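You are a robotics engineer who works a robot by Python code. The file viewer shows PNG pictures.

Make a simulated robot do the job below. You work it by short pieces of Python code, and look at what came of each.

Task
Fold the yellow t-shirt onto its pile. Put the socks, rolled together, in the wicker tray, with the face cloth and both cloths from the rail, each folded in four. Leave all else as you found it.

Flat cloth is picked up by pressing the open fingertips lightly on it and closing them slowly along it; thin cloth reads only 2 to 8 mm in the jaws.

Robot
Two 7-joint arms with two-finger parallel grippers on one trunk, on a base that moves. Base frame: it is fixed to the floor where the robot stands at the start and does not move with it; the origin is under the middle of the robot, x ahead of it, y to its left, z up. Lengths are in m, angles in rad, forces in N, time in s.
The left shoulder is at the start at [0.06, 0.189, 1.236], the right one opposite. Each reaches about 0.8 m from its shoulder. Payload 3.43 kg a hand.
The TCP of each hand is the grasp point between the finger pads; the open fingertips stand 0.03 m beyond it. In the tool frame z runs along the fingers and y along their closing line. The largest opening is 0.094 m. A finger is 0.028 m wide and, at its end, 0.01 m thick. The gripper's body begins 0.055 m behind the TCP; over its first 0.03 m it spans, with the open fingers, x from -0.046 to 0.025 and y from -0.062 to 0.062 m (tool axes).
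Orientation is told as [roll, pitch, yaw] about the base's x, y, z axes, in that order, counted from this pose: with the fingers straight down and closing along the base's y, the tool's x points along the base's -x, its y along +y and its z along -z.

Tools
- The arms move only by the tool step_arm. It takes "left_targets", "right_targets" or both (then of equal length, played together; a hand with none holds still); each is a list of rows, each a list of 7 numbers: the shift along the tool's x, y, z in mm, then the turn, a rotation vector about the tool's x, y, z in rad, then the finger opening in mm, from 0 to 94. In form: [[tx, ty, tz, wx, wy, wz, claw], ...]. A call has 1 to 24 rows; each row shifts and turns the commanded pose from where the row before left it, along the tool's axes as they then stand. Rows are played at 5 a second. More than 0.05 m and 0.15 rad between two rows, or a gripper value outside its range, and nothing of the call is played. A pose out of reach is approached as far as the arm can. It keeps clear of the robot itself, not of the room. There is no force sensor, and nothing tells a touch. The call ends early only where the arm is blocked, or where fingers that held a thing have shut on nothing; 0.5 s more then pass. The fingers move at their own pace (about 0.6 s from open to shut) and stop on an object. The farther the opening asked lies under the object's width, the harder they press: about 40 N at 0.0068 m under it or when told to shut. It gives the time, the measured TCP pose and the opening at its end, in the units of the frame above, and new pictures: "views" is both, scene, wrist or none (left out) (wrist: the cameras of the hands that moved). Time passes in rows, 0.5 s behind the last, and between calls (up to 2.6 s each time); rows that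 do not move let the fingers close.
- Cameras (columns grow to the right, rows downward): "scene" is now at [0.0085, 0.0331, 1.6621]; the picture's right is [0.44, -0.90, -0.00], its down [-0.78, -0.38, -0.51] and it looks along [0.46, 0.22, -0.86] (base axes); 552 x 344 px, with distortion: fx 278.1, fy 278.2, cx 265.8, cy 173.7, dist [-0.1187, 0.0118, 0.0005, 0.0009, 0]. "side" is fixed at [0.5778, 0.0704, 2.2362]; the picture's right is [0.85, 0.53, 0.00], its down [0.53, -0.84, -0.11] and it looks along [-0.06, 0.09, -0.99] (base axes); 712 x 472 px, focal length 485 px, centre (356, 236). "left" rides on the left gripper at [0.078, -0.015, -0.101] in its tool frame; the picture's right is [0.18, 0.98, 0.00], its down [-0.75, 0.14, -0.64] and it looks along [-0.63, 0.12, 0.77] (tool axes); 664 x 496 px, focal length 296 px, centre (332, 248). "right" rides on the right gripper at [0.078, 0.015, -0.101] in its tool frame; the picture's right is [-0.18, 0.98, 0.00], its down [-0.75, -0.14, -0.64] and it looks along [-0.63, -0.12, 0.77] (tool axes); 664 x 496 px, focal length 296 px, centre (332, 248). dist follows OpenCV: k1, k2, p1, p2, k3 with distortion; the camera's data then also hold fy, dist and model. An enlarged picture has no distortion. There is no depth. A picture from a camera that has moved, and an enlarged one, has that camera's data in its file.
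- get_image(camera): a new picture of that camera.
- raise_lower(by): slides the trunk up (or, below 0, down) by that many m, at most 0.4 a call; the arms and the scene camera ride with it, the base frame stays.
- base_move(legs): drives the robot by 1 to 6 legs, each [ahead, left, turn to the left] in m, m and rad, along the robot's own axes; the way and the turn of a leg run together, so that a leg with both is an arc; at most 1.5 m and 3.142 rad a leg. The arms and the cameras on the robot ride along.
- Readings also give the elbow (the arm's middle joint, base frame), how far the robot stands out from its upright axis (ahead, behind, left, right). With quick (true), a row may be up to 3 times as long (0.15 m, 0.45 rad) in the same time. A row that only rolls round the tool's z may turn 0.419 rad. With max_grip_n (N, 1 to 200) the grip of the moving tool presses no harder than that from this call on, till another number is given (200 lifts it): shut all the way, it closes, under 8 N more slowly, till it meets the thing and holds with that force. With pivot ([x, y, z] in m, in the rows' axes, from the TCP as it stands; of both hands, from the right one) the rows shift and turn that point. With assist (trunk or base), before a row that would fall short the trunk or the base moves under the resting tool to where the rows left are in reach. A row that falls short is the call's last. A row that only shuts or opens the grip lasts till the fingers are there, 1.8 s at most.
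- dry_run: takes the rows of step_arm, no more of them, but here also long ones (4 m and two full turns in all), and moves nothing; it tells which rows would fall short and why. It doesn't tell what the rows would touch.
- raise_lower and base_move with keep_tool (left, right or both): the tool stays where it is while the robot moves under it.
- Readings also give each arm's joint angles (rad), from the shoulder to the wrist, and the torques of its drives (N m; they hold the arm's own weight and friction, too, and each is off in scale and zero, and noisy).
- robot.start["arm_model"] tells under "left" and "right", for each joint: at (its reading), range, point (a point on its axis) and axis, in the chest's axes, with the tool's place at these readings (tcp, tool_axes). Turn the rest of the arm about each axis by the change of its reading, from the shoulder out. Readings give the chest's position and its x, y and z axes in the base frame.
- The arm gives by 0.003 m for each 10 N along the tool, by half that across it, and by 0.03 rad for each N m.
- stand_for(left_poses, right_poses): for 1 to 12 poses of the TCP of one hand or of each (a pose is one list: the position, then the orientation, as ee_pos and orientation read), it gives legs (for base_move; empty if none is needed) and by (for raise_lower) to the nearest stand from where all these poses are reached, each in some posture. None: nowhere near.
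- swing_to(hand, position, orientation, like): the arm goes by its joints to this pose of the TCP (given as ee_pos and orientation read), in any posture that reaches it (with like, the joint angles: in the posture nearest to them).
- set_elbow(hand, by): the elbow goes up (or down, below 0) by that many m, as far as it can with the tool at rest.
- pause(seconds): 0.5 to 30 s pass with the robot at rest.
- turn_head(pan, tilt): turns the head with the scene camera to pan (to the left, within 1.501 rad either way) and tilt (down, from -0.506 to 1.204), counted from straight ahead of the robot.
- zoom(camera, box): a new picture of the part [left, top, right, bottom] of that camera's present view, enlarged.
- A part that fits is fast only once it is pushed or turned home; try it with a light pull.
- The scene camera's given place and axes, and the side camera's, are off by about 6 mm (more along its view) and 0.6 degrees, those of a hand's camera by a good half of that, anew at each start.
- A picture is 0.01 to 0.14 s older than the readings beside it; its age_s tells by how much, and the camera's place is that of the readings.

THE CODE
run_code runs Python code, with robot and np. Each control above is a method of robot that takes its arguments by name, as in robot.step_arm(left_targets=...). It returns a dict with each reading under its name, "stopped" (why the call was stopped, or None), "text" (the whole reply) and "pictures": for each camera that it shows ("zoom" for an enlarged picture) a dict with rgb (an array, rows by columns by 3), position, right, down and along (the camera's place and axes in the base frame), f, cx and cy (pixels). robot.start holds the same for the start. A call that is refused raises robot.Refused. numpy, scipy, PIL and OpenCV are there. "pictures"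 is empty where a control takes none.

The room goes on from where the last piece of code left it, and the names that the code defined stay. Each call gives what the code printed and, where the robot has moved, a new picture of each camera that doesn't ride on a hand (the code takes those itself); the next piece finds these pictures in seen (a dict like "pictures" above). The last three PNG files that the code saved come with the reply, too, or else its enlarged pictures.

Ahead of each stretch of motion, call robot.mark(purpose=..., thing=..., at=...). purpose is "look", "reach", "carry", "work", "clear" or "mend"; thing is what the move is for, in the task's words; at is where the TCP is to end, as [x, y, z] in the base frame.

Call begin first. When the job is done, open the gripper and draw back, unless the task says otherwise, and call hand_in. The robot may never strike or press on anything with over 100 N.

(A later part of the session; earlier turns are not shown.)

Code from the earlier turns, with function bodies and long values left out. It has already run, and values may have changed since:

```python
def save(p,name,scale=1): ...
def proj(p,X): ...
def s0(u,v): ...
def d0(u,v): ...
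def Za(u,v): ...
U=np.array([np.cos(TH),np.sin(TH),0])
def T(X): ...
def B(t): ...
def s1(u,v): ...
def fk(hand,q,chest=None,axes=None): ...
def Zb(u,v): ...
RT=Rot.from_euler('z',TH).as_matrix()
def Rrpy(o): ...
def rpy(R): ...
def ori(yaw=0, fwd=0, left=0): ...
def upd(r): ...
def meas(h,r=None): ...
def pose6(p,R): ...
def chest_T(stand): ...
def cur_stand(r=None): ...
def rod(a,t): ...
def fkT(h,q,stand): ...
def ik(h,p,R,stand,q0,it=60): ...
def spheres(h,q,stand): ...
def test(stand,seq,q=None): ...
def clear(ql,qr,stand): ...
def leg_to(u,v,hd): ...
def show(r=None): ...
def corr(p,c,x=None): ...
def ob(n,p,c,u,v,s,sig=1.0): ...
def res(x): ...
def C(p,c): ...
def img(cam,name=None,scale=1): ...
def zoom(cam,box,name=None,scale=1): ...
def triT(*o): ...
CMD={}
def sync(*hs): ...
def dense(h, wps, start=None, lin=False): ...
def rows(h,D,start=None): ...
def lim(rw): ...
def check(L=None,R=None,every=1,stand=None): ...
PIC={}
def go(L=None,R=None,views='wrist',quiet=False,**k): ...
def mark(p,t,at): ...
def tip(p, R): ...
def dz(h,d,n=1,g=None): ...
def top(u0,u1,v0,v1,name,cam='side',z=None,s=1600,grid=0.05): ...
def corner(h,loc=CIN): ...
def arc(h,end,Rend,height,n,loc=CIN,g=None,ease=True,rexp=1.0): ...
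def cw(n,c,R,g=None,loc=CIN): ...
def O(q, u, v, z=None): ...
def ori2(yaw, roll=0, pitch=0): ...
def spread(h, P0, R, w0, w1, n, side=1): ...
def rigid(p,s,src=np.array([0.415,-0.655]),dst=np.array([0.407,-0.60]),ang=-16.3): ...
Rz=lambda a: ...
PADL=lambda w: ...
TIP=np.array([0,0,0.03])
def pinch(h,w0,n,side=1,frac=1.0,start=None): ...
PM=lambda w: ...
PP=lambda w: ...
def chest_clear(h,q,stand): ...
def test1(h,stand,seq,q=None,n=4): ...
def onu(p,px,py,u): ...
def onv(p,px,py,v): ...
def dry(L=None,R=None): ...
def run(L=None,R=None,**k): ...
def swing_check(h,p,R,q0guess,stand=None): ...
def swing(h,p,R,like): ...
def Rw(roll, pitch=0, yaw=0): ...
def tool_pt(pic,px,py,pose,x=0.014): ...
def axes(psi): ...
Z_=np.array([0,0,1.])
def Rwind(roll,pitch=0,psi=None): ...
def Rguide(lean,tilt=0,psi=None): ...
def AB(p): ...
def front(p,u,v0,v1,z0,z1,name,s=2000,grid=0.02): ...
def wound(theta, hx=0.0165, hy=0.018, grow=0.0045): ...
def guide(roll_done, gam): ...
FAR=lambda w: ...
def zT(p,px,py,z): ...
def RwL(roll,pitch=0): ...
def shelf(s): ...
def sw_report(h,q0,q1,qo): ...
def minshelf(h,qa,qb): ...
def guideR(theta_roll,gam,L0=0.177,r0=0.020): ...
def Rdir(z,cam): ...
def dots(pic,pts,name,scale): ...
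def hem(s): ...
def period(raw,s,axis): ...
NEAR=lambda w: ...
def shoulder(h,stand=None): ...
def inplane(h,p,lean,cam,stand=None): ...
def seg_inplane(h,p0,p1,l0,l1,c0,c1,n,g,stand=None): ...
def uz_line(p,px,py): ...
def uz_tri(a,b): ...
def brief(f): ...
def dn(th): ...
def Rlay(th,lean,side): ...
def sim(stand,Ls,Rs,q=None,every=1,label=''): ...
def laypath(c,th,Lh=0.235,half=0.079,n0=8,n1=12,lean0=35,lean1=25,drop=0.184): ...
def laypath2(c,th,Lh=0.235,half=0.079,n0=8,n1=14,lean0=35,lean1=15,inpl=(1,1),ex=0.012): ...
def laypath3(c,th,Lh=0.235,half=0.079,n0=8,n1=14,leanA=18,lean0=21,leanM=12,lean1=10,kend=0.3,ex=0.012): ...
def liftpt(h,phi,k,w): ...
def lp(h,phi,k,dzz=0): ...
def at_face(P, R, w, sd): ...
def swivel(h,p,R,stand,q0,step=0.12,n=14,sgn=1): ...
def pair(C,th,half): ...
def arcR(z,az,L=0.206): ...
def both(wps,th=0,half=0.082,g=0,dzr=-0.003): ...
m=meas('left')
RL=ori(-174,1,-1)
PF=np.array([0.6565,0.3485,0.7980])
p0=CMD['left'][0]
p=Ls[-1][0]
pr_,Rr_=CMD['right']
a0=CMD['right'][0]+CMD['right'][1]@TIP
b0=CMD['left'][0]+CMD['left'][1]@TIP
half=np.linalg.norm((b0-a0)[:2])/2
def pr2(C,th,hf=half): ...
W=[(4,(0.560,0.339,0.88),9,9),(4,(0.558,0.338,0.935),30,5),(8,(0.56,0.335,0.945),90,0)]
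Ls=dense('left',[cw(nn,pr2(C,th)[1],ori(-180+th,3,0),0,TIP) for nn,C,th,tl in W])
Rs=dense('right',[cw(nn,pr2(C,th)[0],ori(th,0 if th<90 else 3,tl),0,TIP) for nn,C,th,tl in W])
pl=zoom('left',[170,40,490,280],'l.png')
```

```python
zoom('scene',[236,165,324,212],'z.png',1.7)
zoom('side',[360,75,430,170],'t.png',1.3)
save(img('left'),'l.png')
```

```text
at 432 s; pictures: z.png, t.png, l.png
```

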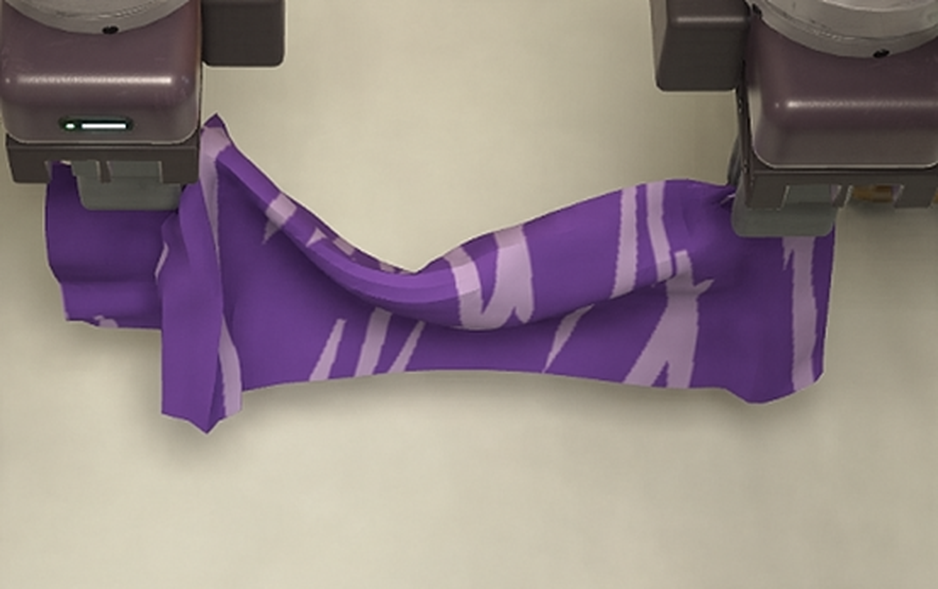

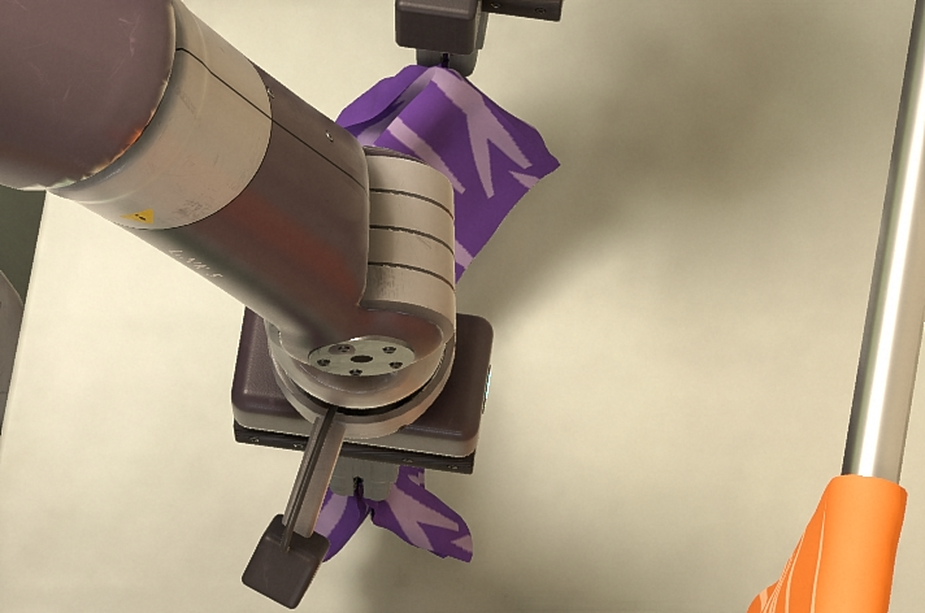

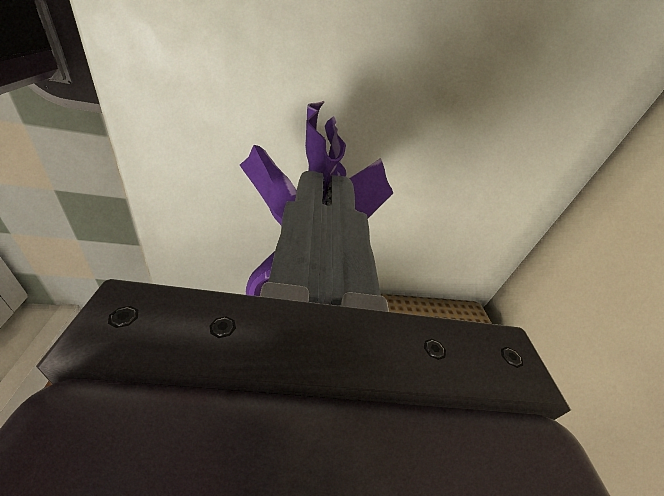

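```python
mark('carry','purple cloth, folded in four',(0.57,-0.06,0.975))
r=upd(robot.base_move(legs=[leg_to(0.12,-0.062,0.0)])); sync(); show()
def ip2(h,p,lean): return inplane(h,p,lean,np.array([0,1. if h=='left' else -1.,0]))
hs=0.1025
def both2(W,vc=-0.057,hs=hs,g=0):
    o={}
    for h,sd,dzz in (('left',1,0),('right',-1,-0.003)):
        o[h]=dense(h,[cw(nn,np.array([u,vc+sd*hs,z+dzz]),ip2(h,(u,vc+sd*hs,z),lean),g,TIP) for nn,u,z,lean in W])
    return o['left'],o['right']
Ls,Rs=both2([(5,0.575,0.932,14)])
run(Ls,Rs)
ps=zoom('scene',[216,110,344,215],'z.png',1.7)
pl=zoom('left',[170,40,490,280],'l.png'); pr=zoom('right',[170,40,490,280],'r.png')
```

```text
t 435.4 stopped None stand [ 0.1218 -0.0698 -0.0016  1.2371]
left [ 0.569  -0.0143  0.9743] z [ 0.054 -0.    -0.999] y [ 0.999 -0.008  0.054] grip 0.0023 q [-0.339, 0.642, 0.433, 1.623, -0.047, 0.389, -1.194] tau [0.04, -14.87, -8.09, -2.79, -0.04, -0.15, 0.12]
right [ 0.5677 -0.2046  0.9738] z [ 0.058  0.003 -0.998] y [-0.998  0.001 -0.058] grip 0.0028 q [-0.143, 0.314, 0.997, 1.299, -0.012, 0.471, -1.419] tau [-0.47, -11.48, -8.33, -2.77, -0.02, -0.11, -0.03]
left 5 (12.5, 0.038); right 5 (9.2, 0.038); every row is in reach
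model: err 0.0002 {'arms': (0.107, 0), 'rail': (0.142, 0), 'wall': (0.231, 0), 'frame': (0.644, 0)} [-0.18  0.6   0.48  1.82 -0.06 -0.   -1.34] [-0.25  0.27  1.1   1.33 -0.    0.19 -1.33]
left at [0.5678 0.0469 0.9608] err mm [-0.1  0.1 -0.3] rot [ 0.001  0.004 -0.   ] grip 0.0023 q [-0.185, 0.567, 0.525, 1.796, -0.068, 0.01, -1.321] tau [0.2, -13.31, -8.06, -2.33, 0.1, -0.39, 0.01]
right at [ 0.5679 -0.1616  0.9582] err mm [-0.  -0.3  0.1] rot [0.005 0.006 0.002] grip 0.0028 q [-0.243, 0.267, 1.096, 1.344, 0.037, 0.192, -1.374] tau [-0.38, -10.44, -8.35, -2.82, -0.14, -0.23, 0.01]
t 437.6 chest z 1.2373
at 438 s; pictures: scene, side, z.png, l.png, r.png
```

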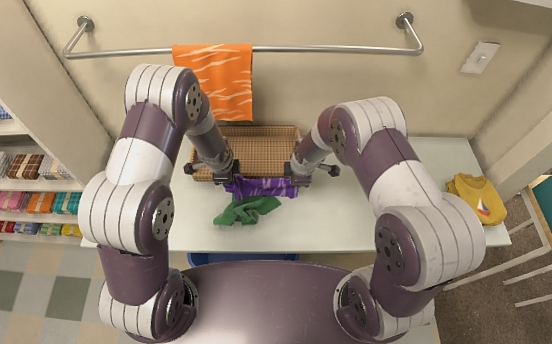

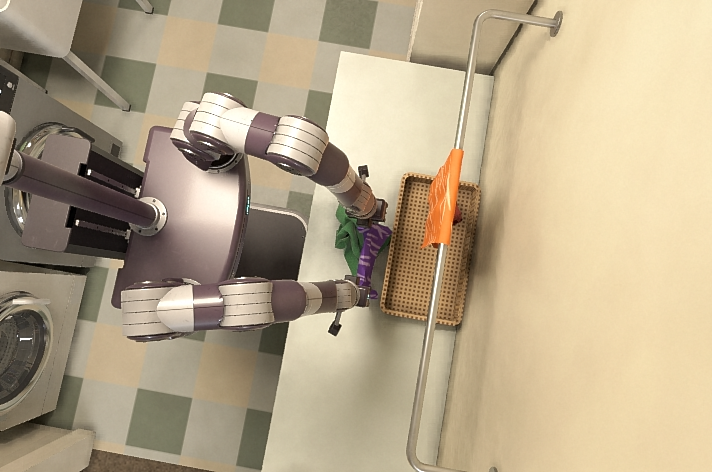

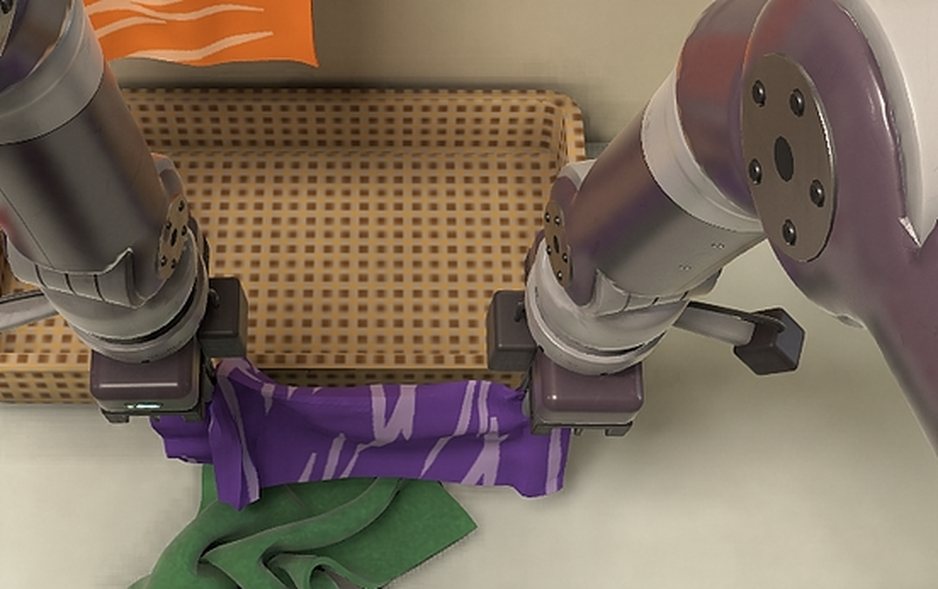

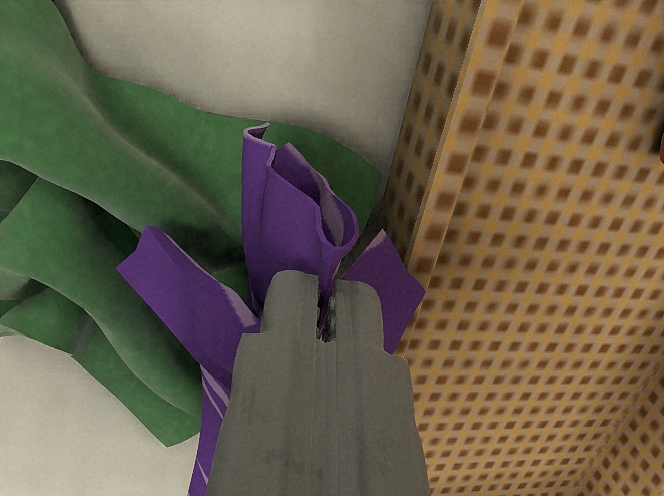

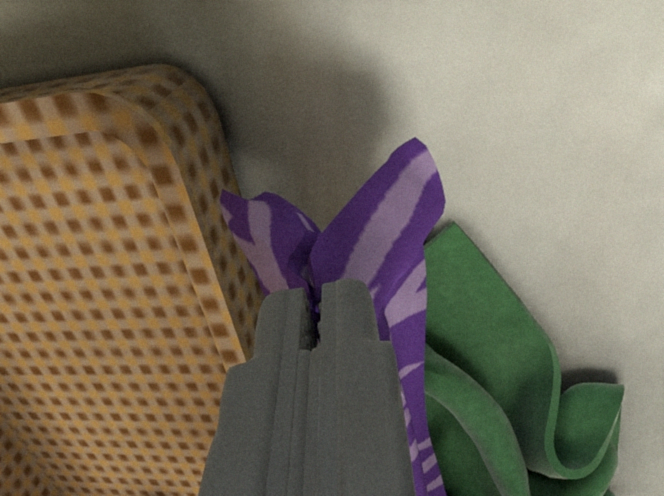

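```python
Ls,Rs=both2([(3,0.568,0.900,13),(3,0.60,0.889,15),(4,0.665,0.876,20),(4,0.722,0.862,25)],hs=0.103)
q=sim(cur_stand(),Ls,Rs,every=3)
mark('carry','purple cloth, folded in four',(Ls[-1][0]+Rs[-1][0])/2)
run(Ls,Rs)
ps=zoom('scene',[216,110,344,215],'z.png',1.5)
pl=zoom('left',[130,40,530,340],'l.png'); pr=zoom('right',[130,40,530,340],'r.png')
```

```text
0 L [-0.19  0.58  0.57  1.76 -0.05 -0.01 -1.34] R [-0.25  0.31  1.11  1.33  0.    0.16 -1.33] [0.0002, 0.0] {'arms': 0.122, 'rail': 0.171, 'wall': 0.247, 'frame': 0.676} ch 0.18 0.166 shelf 0.414 hem 0.08
 3 L [-0.18  0.65  0.6   1.7  -0.02 -0.04 -1.37] R [-0.25  0.39  1.12  1.27 -0.01  0.13 -1.33] [0.0002, 0.0001] {'arms': 0.118, 'rail': 0.168, 'wall': 0.244, 'frame': 0.675} ch 0.182 0.164 shelf 0.413 hem 0.085
 6 L [-0.17  0.75  0.56  1.57 -0.03 -0.02 -1.38] R [-0.22  0.52  1.06  1.14 -0.01  0.14 -1.35] [0.0002, 0.0] {'arms': 0.121, 'rail': 0.149, 'wall': 0.207, 'frame': 0.671} ch 0.19 0.169 shelf 0.41 hem 0.06
 9 L [-0.15  0.87  0.5   1.42 -0.03  0.   -1.39] R [-0.2   0.67  0.98  0.98 -0.    0.15 -1.38] [0.0002, 0.0] {'arms': 0.125, 'rail': 0.13, 'wall': 0.164, 'frame': 0.668} ch 0.179 0.156 shelf 0.409 hem 0.043
 12 L [-0.14  1.    0.43  1.29 -0.02  0.01 -1.42] R [-0.18  0.83  0.9   0.85 -0.    0.16 -1.4 ] [0.0002, 0.0] {'arms': 0.127, 'rail': 0.118, 'wall': 0.128, 'frame': 0.667} ch 0.168 0.144 shelf 0.409 hem 0.024
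 13 L [-0.13  1.04  0.41  1.24 -0.01  0.01 -1.43] R [-0.18  0.88  0.87  0.8  -0.    0.16 -1.41] [0.0002, 0.0] {'arms': 0.128, 'rail': 0.115, 'wall': 0.117, 'frame': 0.667} ch 0.164 0.139 shelf 0.408 hem 0.015
left 14 (17.1, 0.022); right 14 (17.1, 0.022); every row is in reach
model: err 0.0002 {'arms': (0.118, 2), 'rail': (0.115, 13), 'wall': (0.117, 13), 'frame': (0.667, 11)} [-0.13  1.04  0.41  1.24 -0.01  0.01 -1.43] [-0.18  0.88  0.87  0.8  -0.    0.16 -1.41]
left at [0.7089 0.048  0.8895] err mm [-0.6  0.3  0.3] rot [-0.    -0.003 -0.001] grip 0.0023 q [-0.134, 1.002, 0.464, 1.225, -0.054, 0.009, -1.393] tau [0.4, -17.26, -9.46, -3.55, -0.03, -0.51, 0.02]
right at [ 0.7088 -0.1621  0.8861] err mm [-0.7  0.1 -0.1] rot [ 0.002  0.    -0.003] grip 0.0028 q [-0.182, 0.867, 0.862, 0.834, -0.003, 0.14, -1.403] tau [-0.14, -14.42, -9.02, -3.97, 0.03, -0.42, -0.06]
t 441.1 chest z 1.237
at 441 s; pictures: scene, side, z.png, l.png, r.png
```

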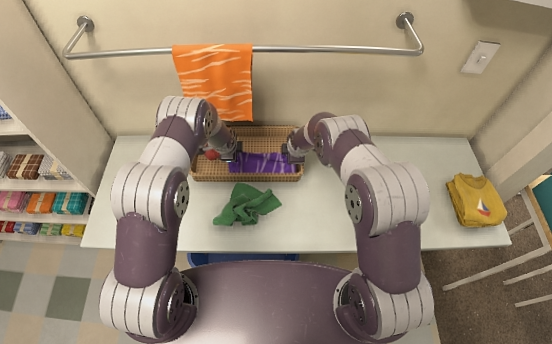

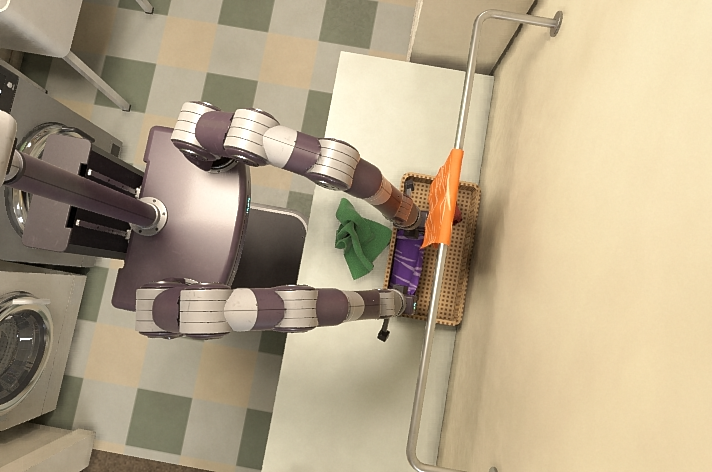

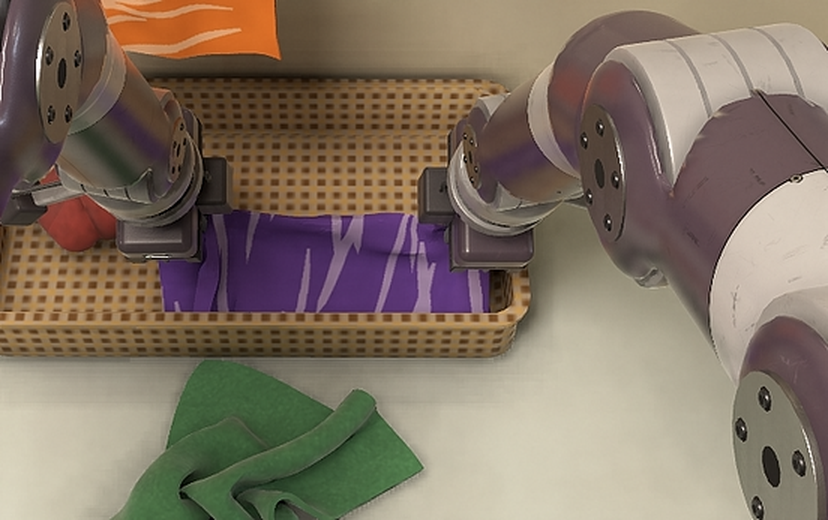

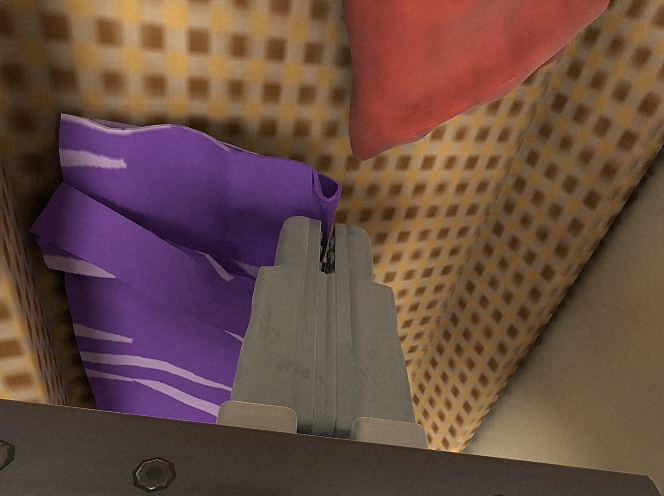

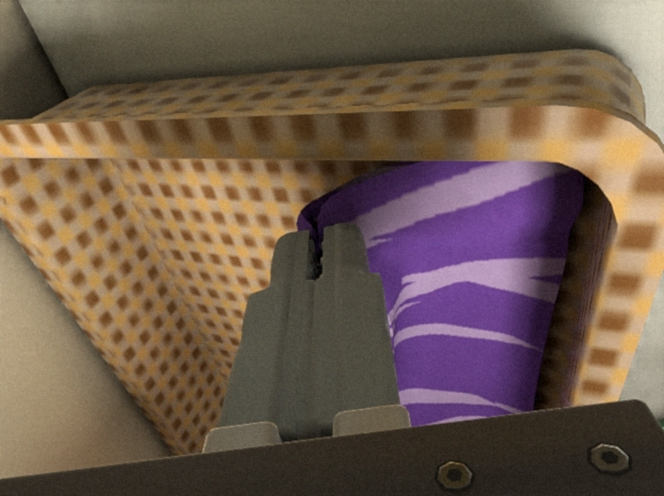

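```python
Ls,Rs=both2([(3,0.741,0.838,27),(3,0.748,0.820,28)],hs=0.103)
for h,S,sd in (('left',Ls,-1),('right',Rs,1)):
    p,R,_=S[-1]; P0=p+R@TIP
    S+=[at_face(P0,R,w,sd) for w in (12,24,30)]
    S+=[at_face(P0+[0.007,0,-0.002],R,30,sd),at_face(P0+[0.015,0,-0.002],R,30,sd),at_face(P0+[0.017,0,0.006],R,30,sd)]
    p=S[-1][0]
    S+=[(p+Z_*0.02-[0.006,0,0],R,30),(p+Z_*0.045-[0.025,0,0],R,30),(p+Z_*0.065-[0.055,0,0],R,30),(p+Z_*0.08-[0.09,0,0],R,30)]
q=sim(cur_stand(),Ls,Rs,every=3)
mark('carry','purple cloth, folded in four',(Ls[5][0]+Rs[5][0])/2)
run(Ls[:6],Rs[:6])
mark('clear','purple cloth, folded in four',(Ls[-1][0]+Rs[-1][0])/2)
run(Ls[6:],Rs[6:],max_grip_n=200)
ps=zoom('scene',[186,110,314,195],'z.png',1.7)
save(PIC['left'],'l.png'); top(0.61,0.88,-0.23,0.23,'t.png',z=0.815,s=2000,grid=0.02)
```

```text
0 L [-0.13  1.07  0.42  1.19 -0.01  0.01 -1.44] R [-0.18  0.93  0.83  0.78 -0.    0.14 -1.41] [0.0002, 0.0] {'arms': 0.128, 'rail': 0.116, 'wall': 0.11, 'frame': 0.667} ch 0.158 0.135 shelf 0.408 hem 0.013
 3 L [-0.13  1.18  0.39  1.1  -0.01 -0.   -1.45] R [-0.17  1.06  0.78  0.7  -0.    0.13 -1.42] [0.0002, 0.0001] {'arms': 0.129, 'rail': 0.122, 'wall': 0.099, 'frame': 0.666} ch 0.146 0.123 shelf 0.408 hem 0.018
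 6 L [-0.13  1.23  0.38  1.03  0.04  0.01 -1.49] R [-0.17  1.12  0.74  0.65  0.    0.13 -1.43] [0.0002, 0.0001] {'arms': 0.129, 'rail': 0.126, 'wall': 0.091, 'frame': 0.666} ch 0.14 0.117 shelf 0.408 hem 0.015
 9 L [-0.12  1.27  0.34  0.97  0.04  0.07 -1.5 ] R [-0.17  1.18  0.68  0.6   0.02  0.19 -1.44] [0.0, 0.0] {'arms': 0.131, 'rail': 0.123, 'wall': 0.076, 'frame': 0.666} ch 0.138 0.115 shelf 0.408 hem 0.001
 12 L [-0.12  1.19  0.35  1.02  0.04  0.1  -1.5 ] R [-0.16  1.1   0.7   0.64  0.02  0.22 -1.44] [0.0, 0.0] {'arms': 0.132, 'rail': 0.109, 'wall': 0.072, 'frame': 0.666} ch 0.149 0.126 shelf 0.408 hem -0.011
 15 L [-0.15  0.77  0.54  1.47  0.07 -0.12 -1.51] R [-0.2   0.53  1.11  0.95 -0.18  0.06 -1.22] [0.0, 0.0001] {'arms': 0.133, 'rail': 0.134, 'wall': 0.156, 'frame': 0.666} ch 0.19 0.163 shelf 0.408 hem 0.006
left 6 (11.6, 0.012); right 6 (11.6, 0.012); every row is in reach
model: err 0.0002 {'arms': (0.128, 0), 'rail': (0.116, 0), 'wall': (0.096, 5), 'frame': (0.666, 2)} [-0.13  1.22  0.39  1.06 -0.01 -0.01 -1.45] [-0.17  1.11  0.76  0.66 -0.    0.12 -1.42]
left at [0.7334 0.0486 0.8465] err mm [-0.7  0.8  0. ] rot [-0.    -0.003 -0.001] grip 0.0024 q [-0.127, 1.183, 0.45, 1.026, -0.063, -0.012, -1.395] tau [0.37, -17.55, -8.9, -3.7, 0.04, -0.64, -0.02]
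right at [ 0.733  -0.1616  0.8448] err mm [-1.2  0.8  1.3] rot [-0.003  0.001 -0.   ] grip 0.0028 q [-0.175, 1.093, 0.77, 0.682, -0.033, 0.108, -1.386] tau [-0.16, -14.42, -8.18, -3.78, -0.14, -0.41, 0.02]
t 442.8 chest z 1.2371
left 10 (38.1, 0.0); right 10 (38.1, 0.0); every row is in reach
model: err 0.0002 {'arms': (0.129, 0), 'rail': (0.108, 7), 'wall': (0.066, 5), 'frame': (0.666, 0)} [-0.15  0.77  0.54  1.47  0.07 -0.12 -1.51] [-0.2   0.53  1.11  0.95 -0.18  0.06 -1.22]
left at [0.674  0.0479 0.9393] err mm [-0.3  0.  -0.2] rot [ 0.002 -0.001 -0.001] grip 0.0304 q [-0.148, 0.707, 0.649, 1.396, 0.106, -0.103, -1.546] tau [0.13, -15.35, -8.84, -3.23, 0.04, -0.57, 0.01]
right at [ 0.673  -0.1624  0.9376] err mm [-1.4  0.   1.1] rot [-0.001  0.002 -0.   ] grip 0.0298 q [-0.199, 0.506, 1.124, 0.962, -0.209, 0.063, -1.189] tau [-0.37, -12.53, -8.87, -3.6, -0.02, -0.51, 0.01]
t 446.0 chest z 1.2374
at 446 s; pictures: scene, side, z.png, l.png, t.png
```

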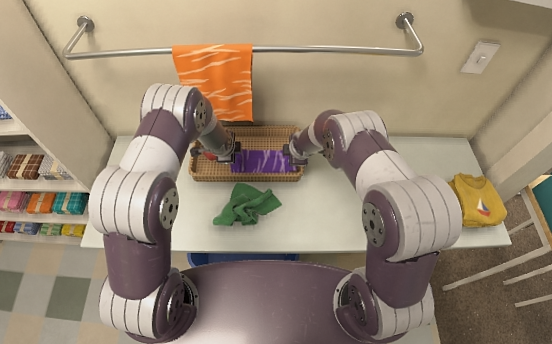

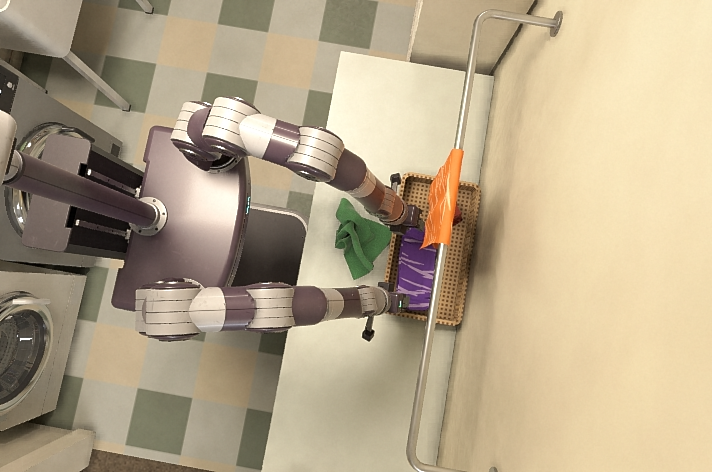

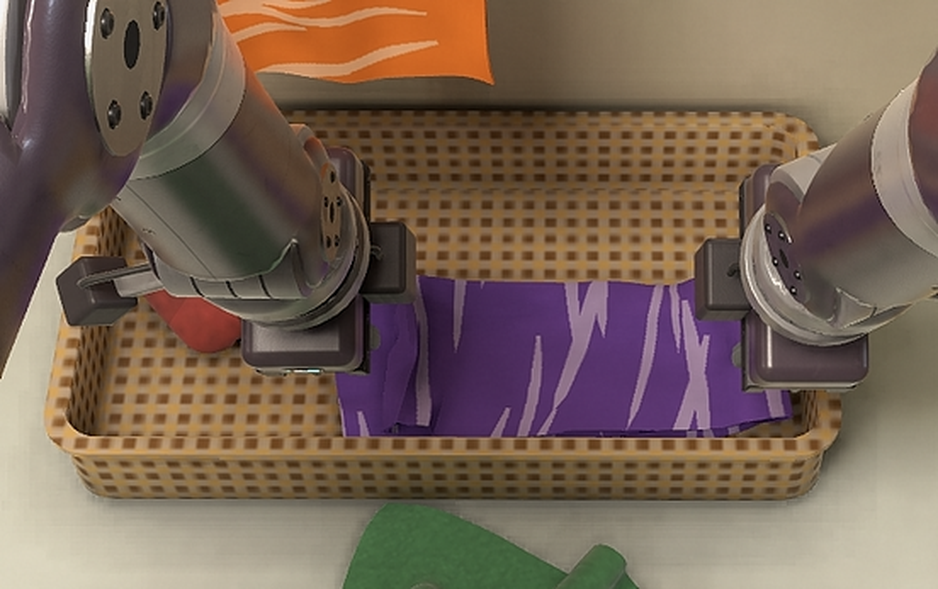

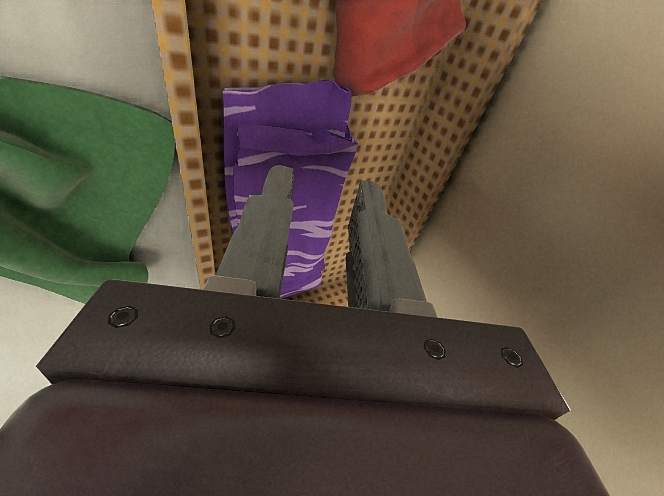

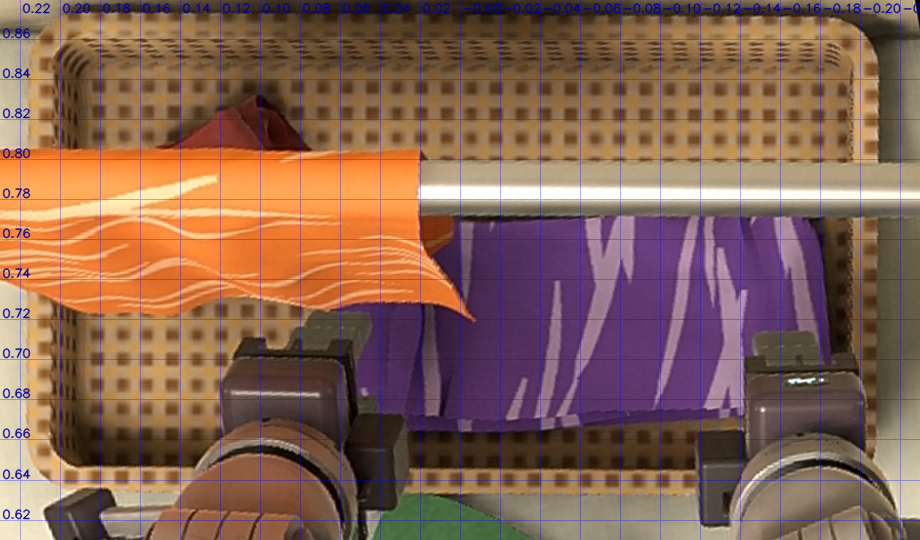

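```python
zoom('left',[190,50,430,310],'l0.png'); zoom('right',[200,60,460,310],'r0.png')
Ls,Rs=both2([(4,0.61,0.965,20),(6,0.60,1.155,22)],vc=-0.068,hs=0.08,g=40)
q=sim(cur_stand(),Ls,Rs,every=3)
mark('reach','orange cloth on the rail',(0.60,0.059,1.365))
run(Ls,Rs)
r=upd(robot.raise_lower(by=0.183)); sync()
r=upd(robot.base_move(legs=[leg_to(0.116,0.059,0.0)])); sync(); show()
ps=zoom('scene',[200,70,360,180],'z.png',1.5)
```

```text
0 L [-0.18  0.64  0.66  1.47  0.14 -0.09 -1.54] R [-0.22  0.43  1.15  1.04 -0.19  0.07 -1.19] [0.0, 0.0001] {'arms': 0.119, 'rail': 0.146, 'wall': 0.178, 'frame': 0.671} ch 0.194 0.171 shelf 0.419 hem 0.015
 3 L [-0.24  0.55  0.48  1.77  0.27  0.01 -1.61] R [-0.25  0.23  1.08  1.31 -0.    0.17 -1.34] [0.0001, 0.0001] {'arms': 0.091, 'rail': 0.153, 'wall': 0.219, 'frame': 0.681} ch 0.195 0.186 shelf 0.44 hem 0.048
 6 L [-0.25  0.55  0.03  2.1   0.01  0.1  -1.34] R [-0.26  0.01  1.02  1.43 -0.    0.31 -1.33] [0.0001, 0.0] {'arms': 0.092, 'rail': 0.136, 'wall': 0.228, 'frame': 0.681} ch 0.193 0.193 shelf 0.44 hem 0.057
 9 L [-0.25  0.35 -0.11  2.09  0.    0.43 -1.34] R [-0.26 -0.16  0.86  1.47 -0.    0.59 -1.33] [0.0, 0.0] {'arms': 0.093, 'rail': 0.072, 'wall': 0.232, 'frame': 0.681} ch 0.21 0.208 shelf 0.439 hem 0.061
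left 10 (41.0, 0.037); right 10 (41.0, 0.036); every row is in reach
model: err 0.0002 {'arms': (0.091, 3), 'rail': (0.072, 9), 'wall': (0.178, 0), 'frame': (0.671, 0)} [-0.25  0.35 -0.11  2.09  0.    0.43 -1.34] [-0.26 -0.16  0.86  1.47 -0.    0.59 -1.33]
left at [0.5884 0.0152 1.1824] err mm [-0.7  0.4 -0.4] rot [ 0.001 -0.003  0.005] grip 0.0404 q [-0.251, 0.183, 0.195, 1.932, -0.012, 0.443, -1.321] tau [0.01, -10.14, -8.13, -4.69, 0.0, -0.42, 0.0]
right at [ 0.5883 -0.1508  1.1799] err mm [-0.8  0.   0.1] rot [ 0.     0.001 -0.002] grip 0.0407 q [-0.258, -0.103, 0.744, 1.567, -0.002, 0.55, -1.332] tau [-0.28, -7.85, -8.93, -4.78, -0.03, -0.39, 0.01]
t 449.2 chest z 1.2392
t 453.8 stopped None stand [0.1225 0.0616 0.0004 1.4173]
left [0.5896 0.1456 1.3633] z [ 0.365 -0.094 -0.926] y [0.93  0.003 0.367] grip 0.0404 q [-0.25, 0.192, 0.168, 1.946, -0.003, 0.449, -1.332] tau [-0.05, -10.52, -7.84, -4.5, -0.04, -0.48, 0.03]
right [ 0.5895 -0.0204  1.3606] z [ 0.362  0.093 -0.928] y [-0.932  0.001 -0.363] grip 0.0407 q [-0.26, -0.087, 0.705, 1.592, -0.003, 0.548, -1.328] tau [-0.08, -8.42, -8.69, -4.59, -0.02, -0.44, -0.03]
at 454 s; pictures: scene, side, l0.png, r0.png, z.png
```

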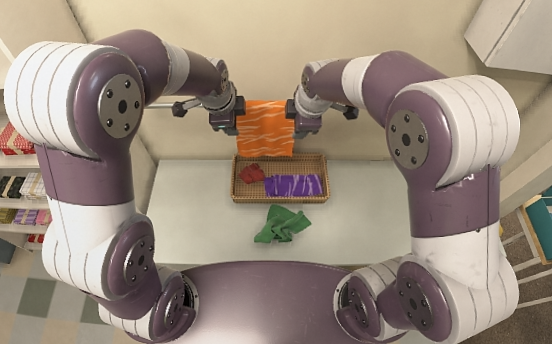

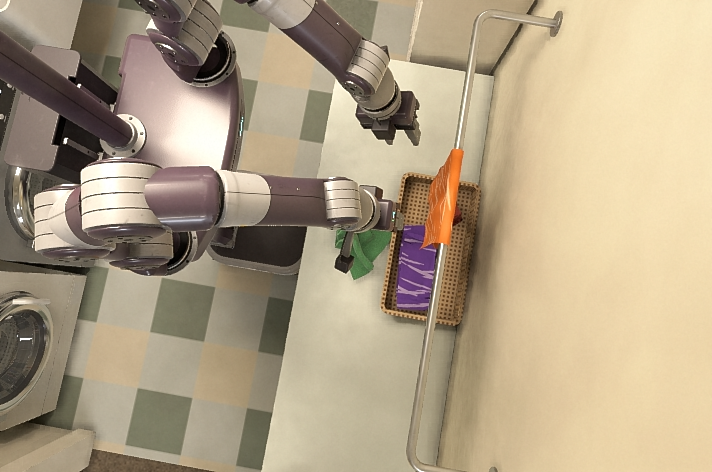

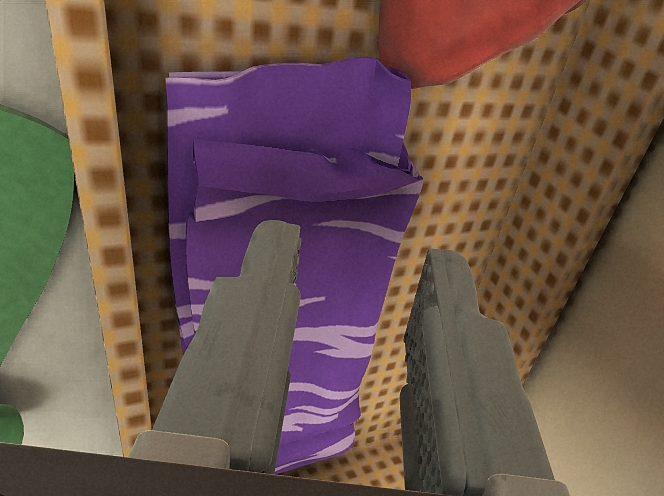

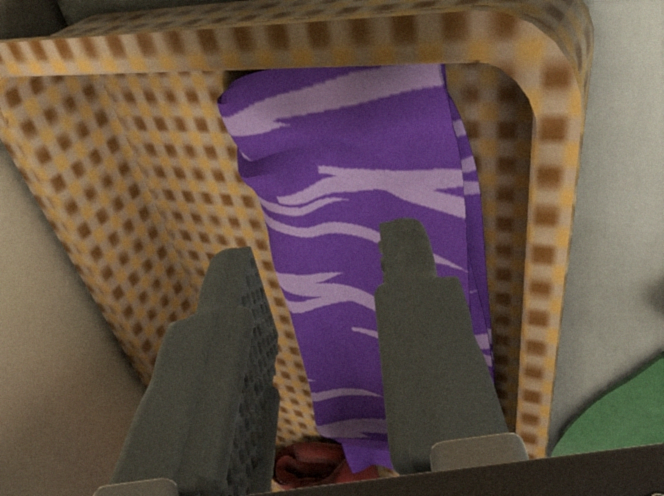

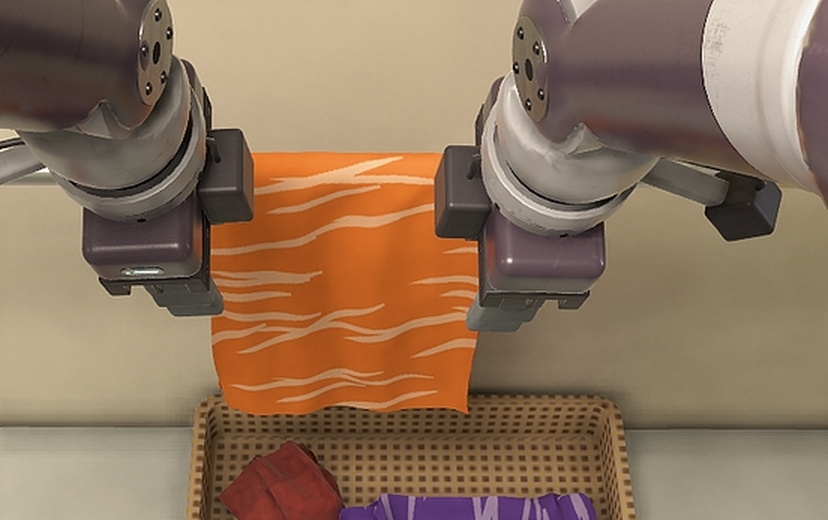

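```python
V1={h:img(h) for h in ('left','right')}
RLr=ori(-90,13,0); RRr=ori(90,13,0)
Ls=dense('left',[cw(4,(0.665,0.136,1.338),ori(-90,17,-2),44,TIP),cw(4,(0.709,0.134,1.319),RLr,44,TIP)])
Rs=dense('right',[cw(4,(0.665,-0.016,1.342),ori(90,17,2),44,TIP),cw(4,(0.709,-0.016,1.324),RRr,44,TIP)])
q=sim(cur_stand(),Ls,Rs,every=4)
mark('reach','orange cloth on the rail',(0.703,0.059,1.35))
run(Ls,Rs)
V2={h:PIC[h] for h in ('left','right')}
import PIL.Image as I_
I_.fromarray(np.hstack([V1['left']['rgb'],V1['right']['rgb']])).save('v1.png')
I_.fromarray(np.hstack([V2['left']['rgb'],V2['right']['rgb']])).save('v2.png')
```

```text
0 L [-0.25  0.27  0.14  1.85 -0.02  0.51 -1.32] R [-0.25 -0.    0.67  1.5  -0.02  0.62 -1.32] [0.0, 0.0] {'arms': 0.087, 'rail': 0.085, 'wall': 0.212, 'frame': 0.812} ch 0.229 0.229 shelf 0.312 hem 0.041
 4 L [-0.25  0.52  0.06  1.52 -0.06  0.76 -1.29] R [-0.24  0.3   0.53  1.2  -0.05  0.85 -1.3 ] [0.0, 0.0] {'arms': 0.07, 'rail': 0.039, 'wall': 0.144, 'frame': 0.818} ch 0.258 0.25 shelf 0.323 hem -0.027
 7 L [-0.24  0.7   0.01  1.32 -0.07  0.89 -1.3 ] R [-0.23  0.57  0.26  1.16 -0.06  0.93 -1.31] [0.0, 0.0001] {'arms': 0.064, 'rail': 0.01, 'wall': 0.108, 'frame': 0.819} ch 0.238 0.237 shelf 0.328 hem -0.033
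left 8 (19.0, 0.025); right 8 (19.4, 0.024); every row is in reach
model: err 0.0001 {'arms': (0.064, 7), 'rail': (0.01, 7), 'wall': (0.108, 7), 'frame': (0.812, 0)} [-0.24  0.7   0.01  1.32 -0.07  0.89 -1.3 ] [-0.23  0.57  0.26  1.16 -0.06  0.93 -1.31]
left at [0.7033 0.1339 1.3475] err mm [ 1.1 -0.1 -0.7] rot [-0.002  0.002 -0.004] grip 0.0434 q [-0.236, 0.679, 0.024, 1.333, -0.066, 0.883, -1.3] tau [0.04, -15.88, -9.4, -5.09, -0.06, -0.35, 0.06]
right at [ 0.7039 -0.0159  1.353 ] err mm [ 1.7  0.1 -0.2] rot [0.004 0.002 0.002] grip 0.0437 q [-0.234, 0.494, 0.433, 1.031, -0.059, 0.96, -1.311] tau [-0.42, -14.32, -9.78, -4.75, -0.1, -0.32, 0.02]
t 456.6 chest z 1.4174
at 457 s; pictures: scene, side, v1.png, v2.png
```

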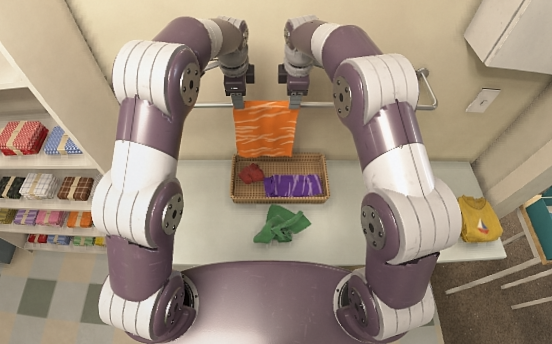

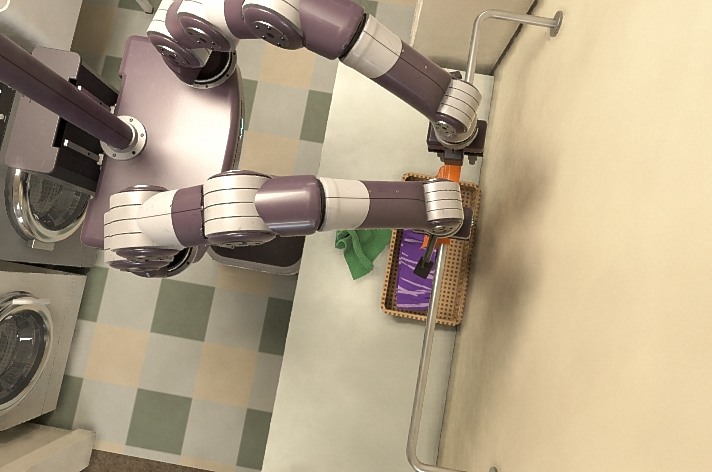

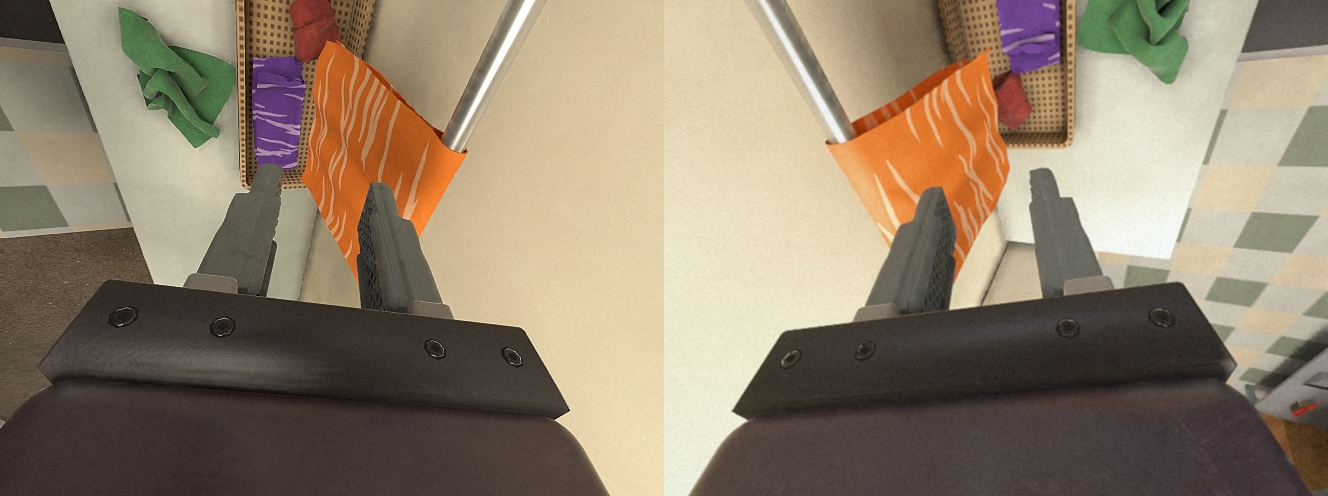

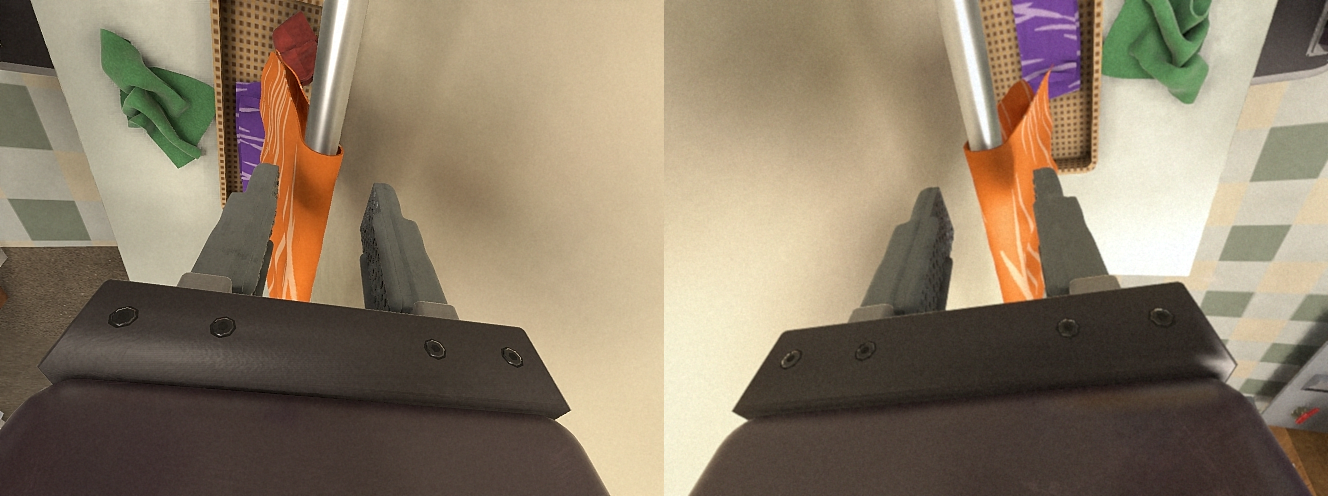

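```python
from scipy.ndimage import map_coordinates, gaussian_filter1d
def camT(p): return T(np.array(p['position']))
def railedges(p,v0,v1,u=0.714,z=1.298):
    c=camT(p); a0=np.arctan2(u-c[0],c[2]-z); D=np.hypot(u-c[0],c[2]-z)
    an=a0+np.linspace(-0.022,0.022,221)/D; vs=np.linspace(v0,v1,30)
    im=p['rgb'].astype(float); prof=[]
    for a in an:
        X=[np.array([c[0]+D*np.sin(a),v,c[2]-D*np.cos(a)]) for v in vs]
        xy=np.array([proj(p,B(x))[:2] for x in X])
        prof.append([map_coordinates(im[...,k],[xy[:,1],xy[:,0]],order=1).mean() for k in range(3)])
    return c,an,D,np.array(prof)
import matplotlib; matplotlib.use('Agg')
```

```text
Traceback (most recent call last):
  File "code234", line 13, in <module>
    import matplotlib; matplotlib.use('Agg')
    ^^^^^^^^^^^^^^^^^
ModuleNotFoundError: No module named 'matplotlib'
at 457 s; pictures: none, as the robot has not moved
```

```python
p=V2['left']; X=np.array([0.714,0.16,1.2955])
print(proj(p,X),proj(p,B(X)),camT(p))
```

```text
[[292.8736 382.092 ]] [[330.5879 131.2881]] [0.6716 0.2112 1.4423]
at 457 s; pictures: none, as the robot has not moved
```

```python
def railedges(p,v0,v1,u=0.714,z=1.298):
    c=camT(p); a0=np.arctan2(u-c[0],c[2]-z); D=np.hypot(u-c[0],c[2]-z)
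    an=a0+np.linspace(-0.02,0.02,201)/D; vs=np.linspace(v0,v1,20)
    im=p['rgb'].astype(float); strip=[]
    for a in an:
        X=np.array([B(np.array([c[0]+D*np.sin(a),v,c[2]-D*np.cos(a)])) for v in vs])
        xy=proj(p,X)
        strip.append(np.stack([map_coordinates(im[...,k],[xy[:,1],xy[:,0]],order=1) for k in range(3)],1))
    return c,an,D,np.array(strip)
res={}; tiles=[]
for h,vr in (('left',(0.134,0.148)),('right',(-0.028,-0.018))):
    for k,V in enumerate((V1,V2)):
        c,an,D,s=railedges(V[h],*vr)
        m=s.mean(1); sat=(m[:,0]-m[:,2])/(m[:,0]+1)
        res[h,k]=(c,an,D,sat)
        tiles.append(np.repeat(np.repeat(s.transpose(1,0,2),4,0),4,1)); tiles.append(np.zeros((6,804,3)))
for h,vr in (('left',(0.16,0.18)),('right',(-0.06,-0.04))):
    for k,V in enumerate((V1,V2)):
        c,an,D,s=railedges(V[h],*vr)
        res[h,k,'r']=(c,an,D,s.mean(1))
        tiles.append(np.repeat(np.repeat(s.transpose(1,0,2),4,0),4,1)); tiles.append(np.zeros((6,804,3)))
I_.fromarray(np.vstack(tiles).astype(np.uint8)).save('e.png')
for h in ('left','right'):
    for k in (0,1):
        c,an,D,m=res[h,k,'r']; g=np.linalg.norm(gaussian_filter1d(m,1.5,axis=0,order=1),axis=1)
        pk=[i for i in range(2,199) if g[i]>=g[i-1] and g[i]>g[i+1] and g[i]>0.6]
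        print(h,k,round(D,3),[(i,round(g[i],1)) for i in pk])
```

```text
Traceback (most recent call last):
  File "code236", line 14, in <module>
    c,an,D,s=railedges(V[h],*vr)
             ~~~~~~~~~^^^^^^^^^^
  File "code236", line 3, in railedges
    c=camT(p); a0=np.arctan2(u-c[0],c[2]-z); D=np.hypot(u-c[0],c[2]-z)
  File "code234", line 3, in camT
    def camT(p): return T(np.array(p['position']))
                        ~^^^^^^^^^^^^^^^^^^^^^^^^^
  File "code6", line 7, in T
    def T(X): X=np.array(X,float); return np.array([X@U,X@V,X[2]])
                                                        ~^~
ValueError: matmul: Input operand 1 does not have enough dimensions (has 0, gufunc core with signature (n?,k),(k,m?)->(n?,m?) requires 1)
at 457 s; pictures: none, as the robot has not moved
```

```python
print(U,RT)
V=np.cross(Z_,U) if len(U)==3 else np.array([-U[1],U[0]])
print(V, camT(V2['left']), meas('left')[0])
res={}; tiles=[]
for h,vr in (('left',(0.16,0.18)),('right',(-0.06,-0.04))):
    for k,vv in enumerate((V1,V2)):
        c,an,D,s=railedges(vv[h],*vr)
        res[h,k,'r']=(c,an,D,s.mean(1))
        tiles.append(np.repeat(np.repeat(s.transpose(1,0,2),4,0),4,1)); tiles.append(np.zeros((6,804,3)))
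I_.fromarray(np.vstack(tiles).astype(np.uint8)).save('e.png')
for h in ('left','right'):
    for k in (0,1):
        c,an,D,m=res[h,k,'r']; g=np.linalg.norm(gaussian_filter1d(m,1.5,axis=0,order=1),axis=1)
        pk=[i for i in range(2,199) if g[i]>=g[i-1] and g[i]>g[i+1] and g[i]>0.6]
        print(h,k,round(D,3),[(i,round(g[i],1)) for i in pk])
```

```text
[0.9277 0.3733 0.    ] [[ 0.9277 -0.3733  0.    ]
 [ 0.3733  0.9277  0.    ]
 [ 0.      0.      1.    ]]
[-0.3733  0.9277  0.    ] [0.6716 0.2112 1.4423] [0.7033 0.1339 1.3475]
left 0 0.223 [(5, np.float64(0.9)), (22, np.float64(0.7)), (28, np.float64(2.2)), (34, np.float64(23.3)), (40, np.float64(2.8)), (45, np.float64(2.5)), (77, np.float64(26.7)), (93, np.float64(23.3)), (107, np.float64(6.0)), (117, np.float64(7.2)), (124, np.float64(4.1))]
left 1 0.15 [(4, np.float64(2.0)), (13, np.float64(4.4)), (18, np.float64(1.5)), (32, np.float64(10.0)), (44, np.float64(1.2)), (66, np.float64(19.5)), (78, np.float64(21.7)), (96, np.float64(6.7)), (106, np.float64(2.1)), (122, np.float64(20.6)), (127, np.float64(2.6)), (135, np.float64(1.0))]
right 0 0.226 [(14, np.float64(1.1)), (23, np.float64(0.7)), (30, np.float64(1.4)), (40, np.float64(0.8)), (57, np.float64(0.9)), (64, np.float64(1.4)), (73, np.float64(12.1)), (85, np.float64(2.4)), (112, np.float64(19.8)), (137, np.float64(11.0)), (155, np.float64(0.6)), (162, np.float64(2.7)), (174, np.float64(0.8))]
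right 1 0.157 [(3, np.float64(2.7)), (15, np.float64(2.0)), (28, np.float64(2.0)), (39, np.float64(2.1)), (46, np.float64(0.9)), (56, np.float64(8.9)), (86, np.float64(19.0)), (107, np.float64(19.4)), (123, np.float64(3.1)), (137, np.float64(1.1)), (146, np.float64(14.5)), (152, np.float64(0.7)), (157, np.float64(0.7)), (161, np.float64(0.8)), (184, np.float64(0.8))]
at 457 s; pictures: e.png
```

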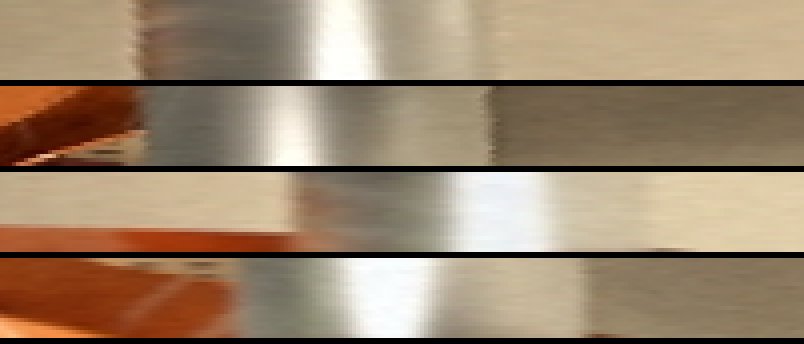

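```python
RAIL={}
for h,e in (('left',((34,124),(33,122))),('right',((73,162),(57,146)))):
    M=[];bb=[]
    for k in (0,1):
        c,an,D,m=res[h,k,'r']; a=(an[e[k][0]]+an[e[k][1]])/2
        nrm=np.array([np.cos(a),np.sin(a)]); M.append(nrm); bb.append(nrm@c[[0,2]])
    x=np.linalg.solve(M,bb); RAIL[h]=x
    c,an,D,m=res[h,1,'r']; print(h,x,'dia',(an[e[1][1]]-an[e[1][0]])*np.hypot(*(x-c[[0,2]])))
print('edge L',zT(V2['left'],326,155,RAIL['left'][1]+0.0105),'edge R',zT(V2['right'],985-664,150,RAIL['right'][1]+0.0105))
for h in RAIL:
    p,R=meas(h); print(h,'rail in tool frame',np.round(R.T@(np.array([RAIL[h][0],p[1],RAIL[h][1]])-p),4))
zoom('left',[240,30,420,210],'l.png'); zoom('right',[240,40,420,220],'r.png')
```

```text
left [0.7098 1.2961] dia 0.017884184582109063
right [0.7124 1.3037] dia 0.017124310994855688
edge L [0.7106 0.1522 1.3066] edge R [ 0.7101 -0.0396  1.3142]
left rail in tool frame [ 0.0001 -0.0051  0.0515]
right rail in tool frame [0.0002 0.0028 0.0499]
at 457 s; pictures: l.png, r.png
```

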